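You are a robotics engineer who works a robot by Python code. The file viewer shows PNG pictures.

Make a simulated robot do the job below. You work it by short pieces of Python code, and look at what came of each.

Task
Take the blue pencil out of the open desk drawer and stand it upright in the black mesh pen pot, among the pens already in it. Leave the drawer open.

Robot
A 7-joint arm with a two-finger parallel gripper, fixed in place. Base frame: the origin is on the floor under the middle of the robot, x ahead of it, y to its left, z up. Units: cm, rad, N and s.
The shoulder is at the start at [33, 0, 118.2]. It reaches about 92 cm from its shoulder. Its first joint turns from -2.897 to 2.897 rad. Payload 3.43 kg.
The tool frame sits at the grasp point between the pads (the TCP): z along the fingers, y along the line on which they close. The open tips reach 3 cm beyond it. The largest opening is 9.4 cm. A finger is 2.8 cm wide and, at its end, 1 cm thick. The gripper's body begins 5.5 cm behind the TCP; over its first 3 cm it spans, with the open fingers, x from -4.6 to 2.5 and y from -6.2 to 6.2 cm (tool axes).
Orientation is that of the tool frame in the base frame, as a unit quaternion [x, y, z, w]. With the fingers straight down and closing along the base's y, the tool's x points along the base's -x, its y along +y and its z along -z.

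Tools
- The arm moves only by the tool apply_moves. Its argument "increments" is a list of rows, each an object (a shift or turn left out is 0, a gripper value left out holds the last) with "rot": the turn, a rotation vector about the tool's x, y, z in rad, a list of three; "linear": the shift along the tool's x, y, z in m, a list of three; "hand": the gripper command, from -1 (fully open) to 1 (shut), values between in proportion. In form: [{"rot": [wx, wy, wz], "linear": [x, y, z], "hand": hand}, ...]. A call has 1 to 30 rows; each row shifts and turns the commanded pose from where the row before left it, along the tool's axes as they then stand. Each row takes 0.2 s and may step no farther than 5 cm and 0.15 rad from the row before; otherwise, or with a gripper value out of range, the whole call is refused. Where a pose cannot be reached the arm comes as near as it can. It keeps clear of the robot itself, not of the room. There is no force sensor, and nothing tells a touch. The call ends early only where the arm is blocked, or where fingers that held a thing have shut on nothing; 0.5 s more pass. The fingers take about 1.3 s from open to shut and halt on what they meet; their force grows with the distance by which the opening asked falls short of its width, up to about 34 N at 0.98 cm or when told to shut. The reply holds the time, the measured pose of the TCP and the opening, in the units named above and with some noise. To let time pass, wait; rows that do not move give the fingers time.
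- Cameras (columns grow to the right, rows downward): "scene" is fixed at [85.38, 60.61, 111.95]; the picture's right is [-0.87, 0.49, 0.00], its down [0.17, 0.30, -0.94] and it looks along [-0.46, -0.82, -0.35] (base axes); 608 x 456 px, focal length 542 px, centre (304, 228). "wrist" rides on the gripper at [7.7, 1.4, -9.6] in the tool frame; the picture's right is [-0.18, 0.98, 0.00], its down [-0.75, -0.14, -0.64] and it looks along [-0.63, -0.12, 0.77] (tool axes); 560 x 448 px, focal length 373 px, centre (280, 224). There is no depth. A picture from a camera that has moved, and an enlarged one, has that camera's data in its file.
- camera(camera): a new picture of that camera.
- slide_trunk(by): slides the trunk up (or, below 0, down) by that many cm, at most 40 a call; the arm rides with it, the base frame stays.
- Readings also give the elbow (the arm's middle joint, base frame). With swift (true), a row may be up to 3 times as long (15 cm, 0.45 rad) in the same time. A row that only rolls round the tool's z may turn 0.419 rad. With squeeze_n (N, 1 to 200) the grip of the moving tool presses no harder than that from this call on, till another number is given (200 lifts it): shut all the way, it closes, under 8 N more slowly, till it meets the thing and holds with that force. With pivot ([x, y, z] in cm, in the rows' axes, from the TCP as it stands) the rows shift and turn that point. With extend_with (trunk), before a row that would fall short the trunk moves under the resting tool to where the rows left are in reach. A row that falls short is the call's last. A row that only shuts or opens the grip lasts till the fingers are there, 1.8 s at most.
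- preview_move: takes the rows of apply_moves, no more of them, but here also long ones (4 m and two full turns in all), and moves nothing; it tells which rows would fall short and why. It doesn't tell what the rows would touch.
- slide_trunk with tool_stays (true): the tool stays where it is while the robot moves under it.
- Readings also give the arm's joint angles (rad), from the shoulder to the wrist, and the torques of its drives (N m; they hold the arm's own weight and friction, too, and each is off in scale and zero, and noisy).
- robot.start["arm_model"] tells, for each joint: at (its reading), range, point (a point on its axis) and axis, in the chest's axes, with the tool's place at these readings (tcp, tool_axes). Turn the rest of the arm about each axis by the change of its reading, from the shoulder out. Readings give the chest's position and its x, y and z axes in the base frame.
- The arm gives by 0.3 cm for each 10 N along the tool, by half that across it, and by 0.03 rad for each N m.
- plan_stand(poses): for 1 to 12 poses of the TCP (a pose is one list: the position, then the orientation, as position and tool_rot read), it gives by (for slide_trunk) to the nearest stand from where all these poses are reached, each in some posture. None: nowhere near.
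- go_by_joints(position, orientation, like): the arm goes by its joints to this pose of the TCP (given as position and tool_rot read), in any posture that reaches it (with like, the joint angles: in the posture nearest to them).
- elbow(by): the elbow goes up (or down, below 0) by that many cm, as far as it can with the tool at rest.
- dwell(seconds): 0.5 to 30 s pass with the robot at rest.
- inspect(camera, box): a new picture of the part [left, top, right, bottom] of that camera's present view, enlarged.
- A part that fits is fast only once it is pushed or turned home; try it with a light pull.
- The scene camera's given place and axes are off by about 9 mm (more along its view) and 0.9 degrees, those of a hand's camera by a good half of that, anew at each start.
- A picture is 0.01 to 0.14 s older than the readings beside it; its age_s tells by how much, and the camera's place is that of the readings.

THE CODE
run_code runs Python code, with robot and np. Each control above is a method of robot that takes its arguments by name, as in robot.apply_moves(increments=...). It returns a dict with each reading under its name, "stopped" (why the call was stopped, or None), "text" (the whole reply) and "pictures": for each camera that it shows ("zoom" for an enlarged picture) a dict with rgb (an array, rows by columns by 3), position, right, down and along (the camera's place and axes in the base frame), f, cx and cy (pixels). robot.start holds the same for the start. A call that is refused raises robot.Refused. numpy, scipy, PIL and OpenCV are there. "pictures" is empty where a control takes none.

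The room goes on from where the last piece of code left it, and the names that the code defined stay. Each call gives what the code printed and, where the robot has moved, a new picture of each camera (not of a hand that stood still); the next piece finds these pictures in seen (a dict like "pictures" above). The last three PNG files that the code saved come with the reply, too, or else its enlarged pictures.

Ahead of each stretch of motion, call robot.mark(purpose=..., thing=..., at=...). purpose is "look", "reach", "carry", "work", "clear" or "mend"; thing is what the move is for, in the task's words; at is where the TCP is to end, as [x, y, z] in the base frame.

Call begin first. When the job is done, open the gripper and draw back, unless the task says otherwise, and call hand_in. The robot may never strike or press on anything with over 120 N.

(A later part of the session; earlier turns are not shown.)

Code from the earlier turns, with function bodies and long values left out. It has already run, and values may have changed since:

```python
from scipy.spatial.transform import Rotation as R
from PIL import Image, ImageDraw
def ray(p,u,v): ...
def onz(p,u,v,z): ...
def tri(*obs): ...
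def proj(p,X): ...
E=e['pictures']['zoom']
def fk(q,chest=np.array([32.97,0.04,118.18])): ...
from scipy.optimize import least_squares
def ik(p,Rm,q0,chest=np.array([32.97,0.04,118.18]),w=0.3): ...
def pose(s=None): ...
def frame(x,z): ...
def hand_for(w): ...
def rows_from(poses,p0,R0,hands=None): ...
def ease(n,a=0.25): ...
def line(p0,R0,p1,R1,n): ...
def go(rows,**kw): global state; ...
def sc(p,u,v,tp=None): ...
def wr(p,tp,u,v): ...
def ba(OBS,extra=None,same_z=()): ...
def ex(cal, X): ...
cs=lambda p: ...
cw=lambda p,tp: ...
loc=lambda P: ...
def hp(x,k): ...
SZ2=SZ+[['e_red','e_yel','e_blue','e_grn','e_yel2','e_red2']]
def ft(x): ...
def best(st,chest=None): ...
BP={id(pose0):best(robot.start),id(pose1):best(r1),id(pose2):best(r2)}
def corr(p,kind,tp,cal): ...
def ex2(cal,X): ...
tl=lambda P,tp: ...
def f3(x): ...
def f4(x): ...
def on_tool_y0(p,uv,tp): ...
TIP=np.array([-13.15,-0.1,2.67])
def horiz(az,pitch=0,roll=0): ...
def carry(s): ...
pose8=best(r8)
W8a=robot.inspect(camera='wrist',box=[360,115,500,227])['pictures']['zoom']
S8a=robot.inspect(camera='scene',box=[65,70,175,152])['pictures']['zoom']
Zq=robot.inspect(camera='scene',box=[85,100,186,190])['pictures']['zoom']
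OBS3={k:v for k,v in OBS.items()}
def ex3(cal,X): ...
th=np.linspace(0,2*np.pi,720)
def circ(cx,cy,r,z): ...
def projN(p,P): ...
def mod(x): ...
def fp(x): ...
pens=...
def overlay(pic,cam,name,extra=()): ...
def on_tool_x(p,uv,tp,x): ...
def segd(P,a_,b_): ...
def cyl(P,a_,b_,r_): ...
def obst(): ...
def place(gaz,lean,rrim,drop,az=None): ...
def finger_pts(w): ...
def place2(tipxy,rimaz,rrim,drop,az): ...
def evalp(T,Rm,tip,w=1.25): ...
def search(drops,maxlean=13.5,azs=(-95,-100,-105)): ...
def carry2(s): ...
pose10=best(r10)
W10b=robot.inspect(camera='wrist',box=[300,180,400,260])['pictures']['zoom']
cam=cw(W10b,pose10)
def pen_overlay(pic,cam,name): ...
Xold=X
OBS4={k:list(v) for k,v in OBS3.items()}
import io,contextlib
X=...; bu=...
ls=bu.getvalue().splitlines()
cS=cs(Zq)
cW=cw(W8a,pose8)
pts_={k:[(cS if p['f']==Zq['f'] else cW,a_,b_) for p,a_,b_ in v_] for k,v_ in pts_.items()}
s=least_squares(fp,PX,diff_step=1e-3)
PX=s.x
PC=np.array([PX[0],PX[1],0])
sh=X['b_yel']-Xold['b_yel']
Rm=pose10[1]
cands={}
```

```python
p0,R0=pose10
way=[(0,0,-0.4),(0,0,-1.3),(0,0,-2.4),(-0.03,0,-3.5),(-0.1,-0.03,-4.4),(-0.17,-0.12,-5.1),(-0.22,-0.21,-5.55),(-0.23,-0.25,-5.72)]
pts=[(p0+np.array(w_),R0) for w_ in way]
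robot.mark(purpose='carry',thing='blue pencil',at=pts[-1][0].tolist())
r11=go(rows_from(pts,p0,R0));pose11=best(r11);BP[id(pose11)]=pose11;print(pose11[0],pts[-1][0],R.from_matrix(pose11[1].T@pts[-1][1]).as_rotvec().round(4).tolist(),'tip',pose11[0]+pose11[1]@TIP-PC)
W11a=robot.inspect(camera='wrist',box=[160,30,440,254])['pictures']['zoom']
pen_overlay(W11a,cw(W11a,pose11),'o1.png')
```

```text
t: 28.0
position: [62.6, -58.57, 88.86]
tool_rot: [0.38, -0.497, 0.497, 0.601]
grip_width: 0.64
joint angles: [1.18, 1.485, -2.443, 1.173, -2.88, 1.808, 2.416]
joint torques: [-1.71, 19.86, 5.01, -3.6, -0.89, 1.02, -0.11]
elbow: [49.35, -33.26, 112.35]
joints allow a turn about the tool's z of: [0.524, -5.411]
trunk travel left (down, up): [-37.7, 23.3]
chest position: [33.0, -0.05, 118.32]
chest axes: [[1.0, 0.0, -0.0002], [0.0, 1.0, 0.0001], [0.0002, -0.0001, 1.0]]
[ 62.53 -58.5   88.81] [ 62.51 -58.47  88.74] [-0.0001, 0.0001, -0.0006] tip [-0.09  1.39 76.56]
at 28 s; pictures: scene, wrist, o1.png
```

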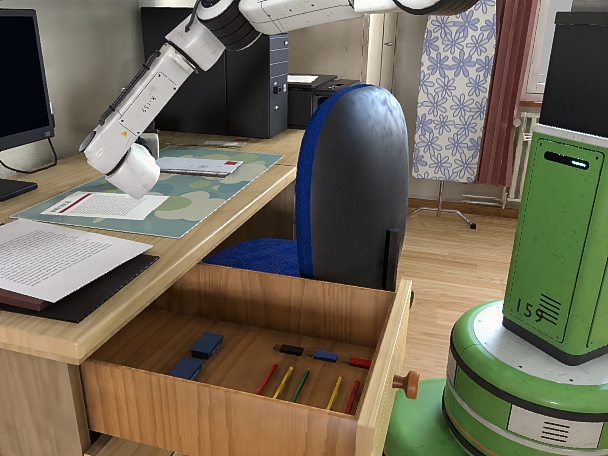

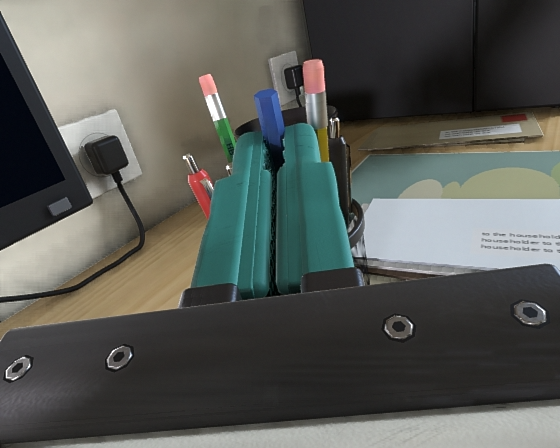

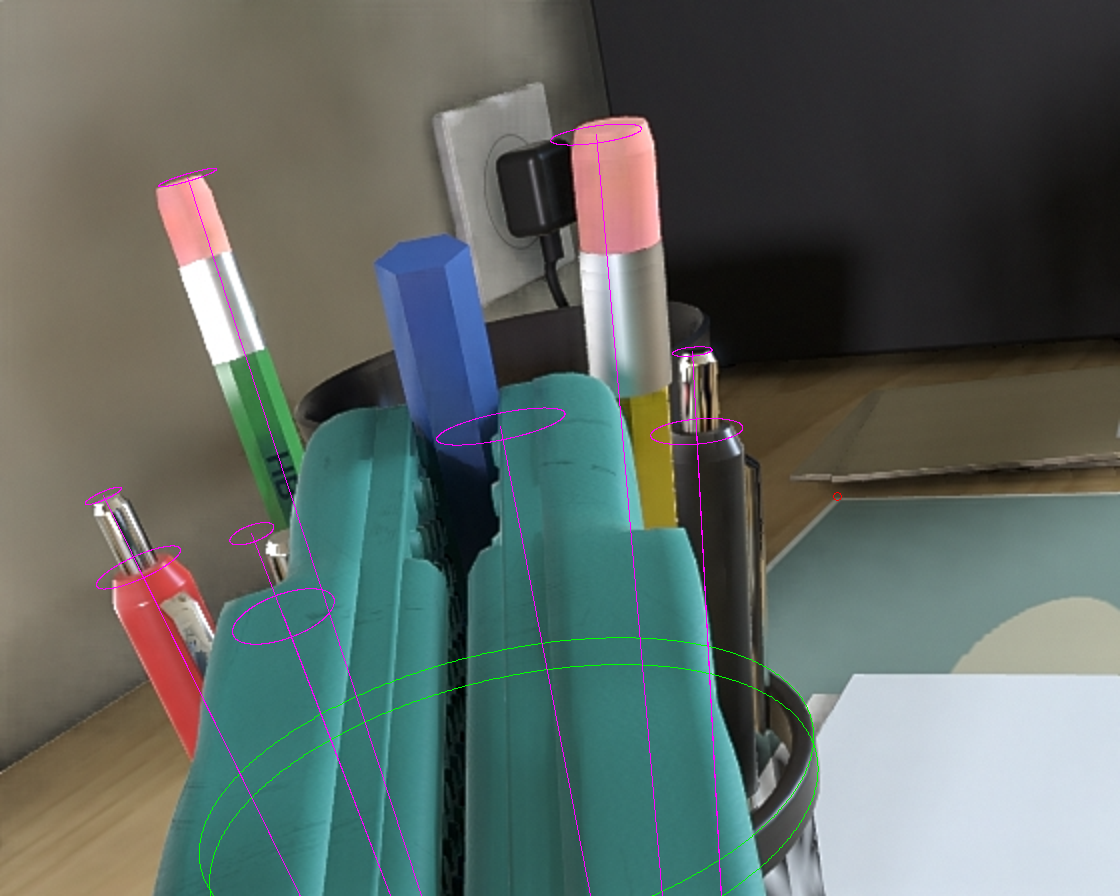

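```python
robot.mark(purpose='clear',thing='blue pencil',at=pose11[0].tolist())
r12=go([{'hand':hand_for(1.25)}]);pose12=best(r12);BP[id(pose12)]=pose12
W12a=robot.inspect(camera='wrist',box=[160,30,440,254])['pictures']['zoom']
```

```text
t: 29.1
position: [62.56, -58.52, 88.87]
tool_rot: [0.38, -0.497, 0.497, 0.601]
grip_width: 1.21
joint angles: [1.18, 1.487, -2.443, 1.176, -2.88, 1.81, 2.416]
joint torques: [-0.78, 19.87, 4.65, -3.23, -0.84, 1.08, -0.09]
elbow: [49.35, -33.26, 112.35]
joints allow a turn about the tool's z of: [0.524, -5.411]
trunk travel left (down, up): [-37.7, 23.3]
chest position: [33.0, -0.05, 118.32]
chest axes: [[1.0, 0.0, -0.0001], [0.0, 1.0, 0.0001], [0.0001, -0.0001, 1.0]]
at 29 s; pictures: scene, wrist, 075_zoom.png
```

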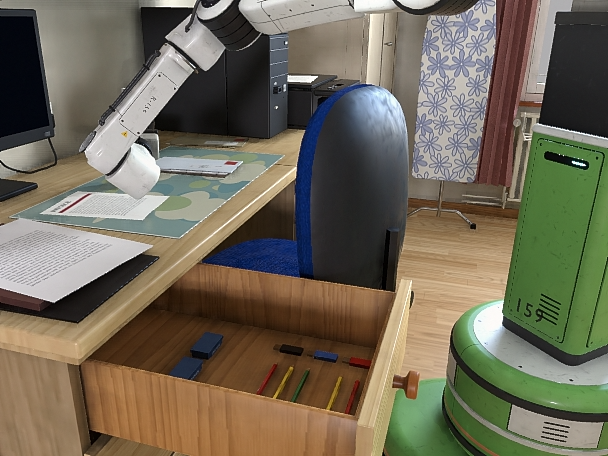

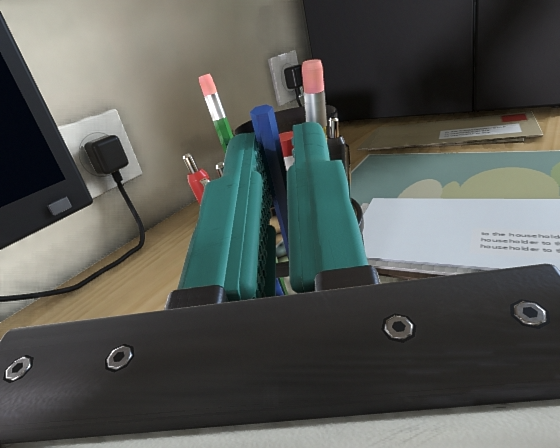

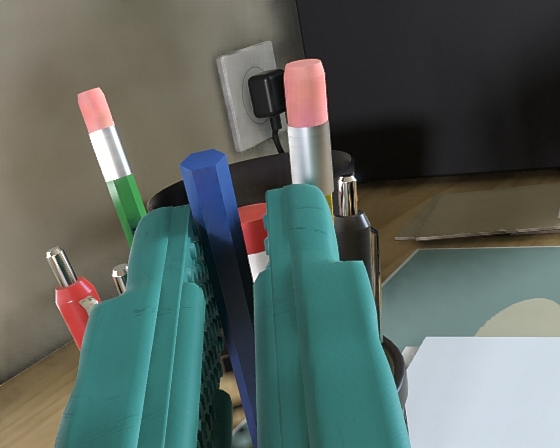

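```python
p0,R0=pose12
bk=-R0[:,2].copy();bk[2]=0;bk/=np.linalg.norm(bk)
Re=horiz(-103,-8);rv=R.from_matrix(R0.T@Re).as_rotvec()
way=[(0.25,0,0),(0.8,0,0),(1.7,0.1,0),(3.0,0.5,0.05),(4.8,1.5,0.17),(6.8,3.2,0.33),(8.6,5.5,0.5),(10.1,8,0.67),(11.2,10.3,0.82),(11.9,12,0.93),(12.2,12.9,0.99),(12.3,13.2,1)]
pts=[(p0+bk*a_+[0,0,b_],R0@R.from_rotvec(rv*k).as_matrix()) for a_,b_,k in way]
hands=[None]*5+[hand_for(w) for w in (2.6,4.2,5.8,7.4,9.0,9.4,9.4)]
rows=rows_from(pts,p0,R0,hands)
pv=robot.preview_move(increments=rows)['text'];print(pv)
assert 'every row' in pv
robot.mark(purpose='clear',thing='blue pencil',at=pts[-1][0].tolist())
r13=go(rows);pose13=best(r13);BP[id(pose13)]=pose13
S13a=robot.inspect(camera='scene',box=[85,100,186,190])['pictures']['zoom']
W13a=robot.inspect(camera='wrist',box=[160,70,440,294])['pictures']['zoom']
```

```text
every row is in reach
t: 31.9
position: [65.38, -46.48, 101.97]
tool_rot: [-0.47, 0.591, -0.409, -0.512]
grip_width: 9.39
joint angles: [1.237, 1.918, -2.208, 1.751, -2.393, 1.881, 2.339]
joint torques: [-1.31, 17.23, 7.52, -2.43, -0.6, 1.07, -0.06]
elbow: [47.29, -32.88, 128.86]
joints allow a turn about the tool's z of: [0.698, -5.411]
trunk travel left (down, up): [-37.7, 23.3]
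chest position: [33.0, -0.04, 118.28]
chest axes: [[1.0, 0.0, -0.0001], [0.0, 1.0, 0.0001], [0.0001, -0.0001, 1.0]]
at 32 s; pictures: scene, wrist, 079_zoom.png, 080_zoom.png
```

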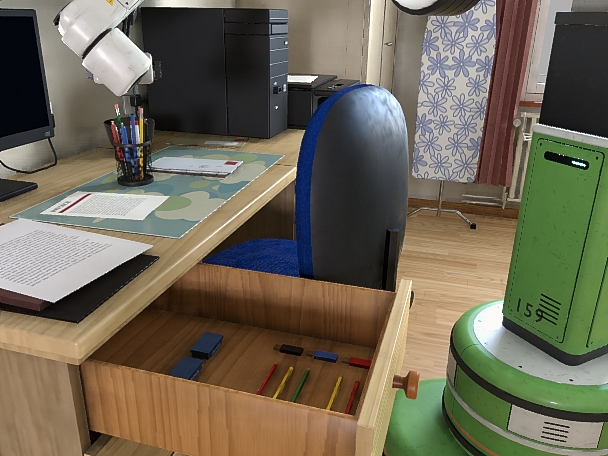

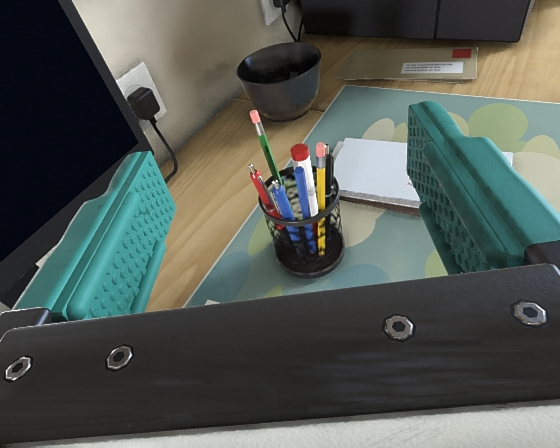

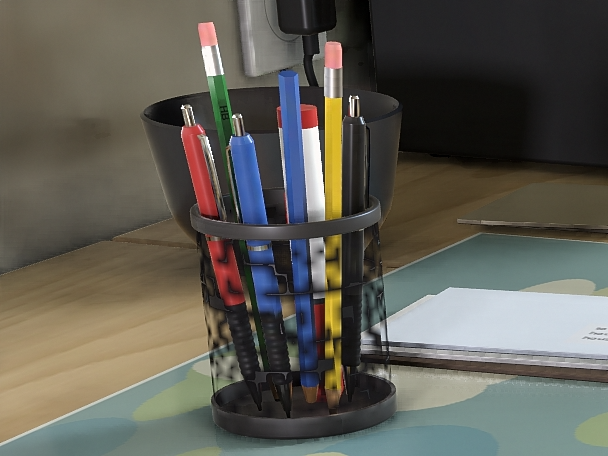

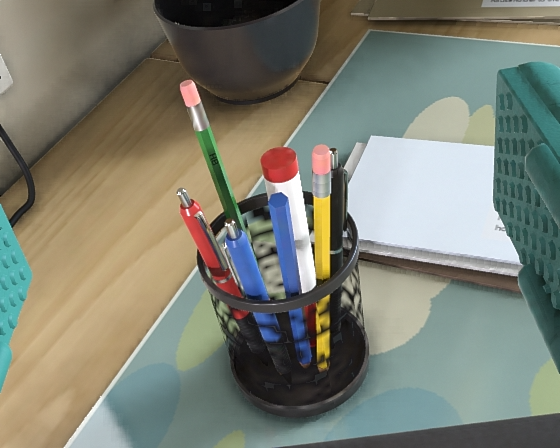

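```python
top,e1=tri((cs(S13a),288,72),(cw(W13a,pose13),278,200));bot=onz(cs(S13a),311,406,75.75)
d_=top-bot;print(top-PC,e1,bot-PC,'length',np.linalg.norm(d_),'lean',np.degrees(np.arccos(d_[2]/np.linalg.norm(d_))))
print('pot shift',onz(cs(S13a),305,438.3,75.33)-onz(cs(Zq),305,437,75.33))
Ef=robot.inspect(camera='scene',box=[180,230,460,456])['pictures']['zoom']
Image.fromarray(np.hstack([E['rgb'],Ef['rgb']])).save('cmp.png')
```

```text
[ 0.32  5.18 91.78] [0.0, 0.0] [-0.13  0.64 75.75] length 16.67035691322558 lean 15.909697451522964
pot shift [0.04 0.2  0.  ]
at 32 s; pictures: cmp.png
```

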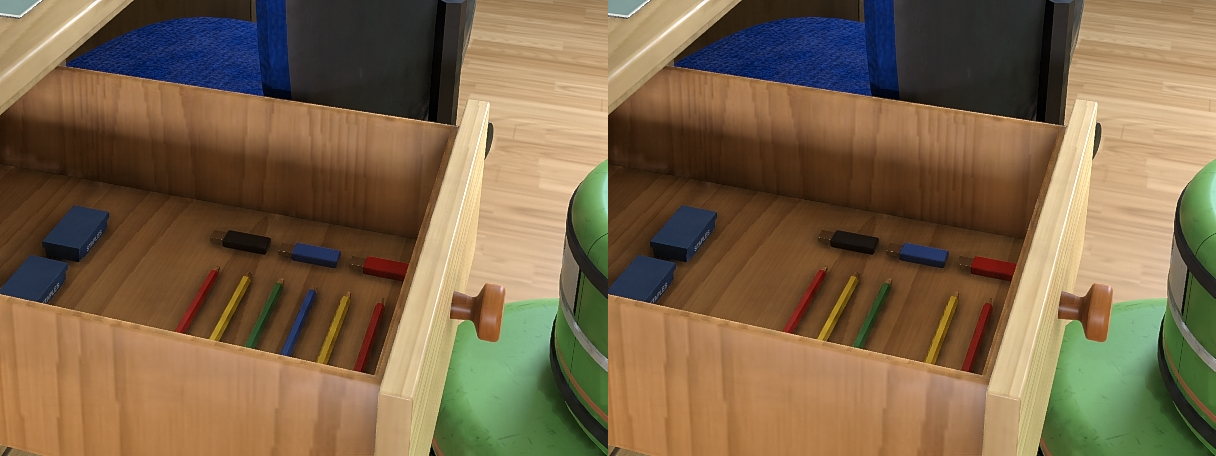

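Request:
hand_in()

```text
Handed in.
```

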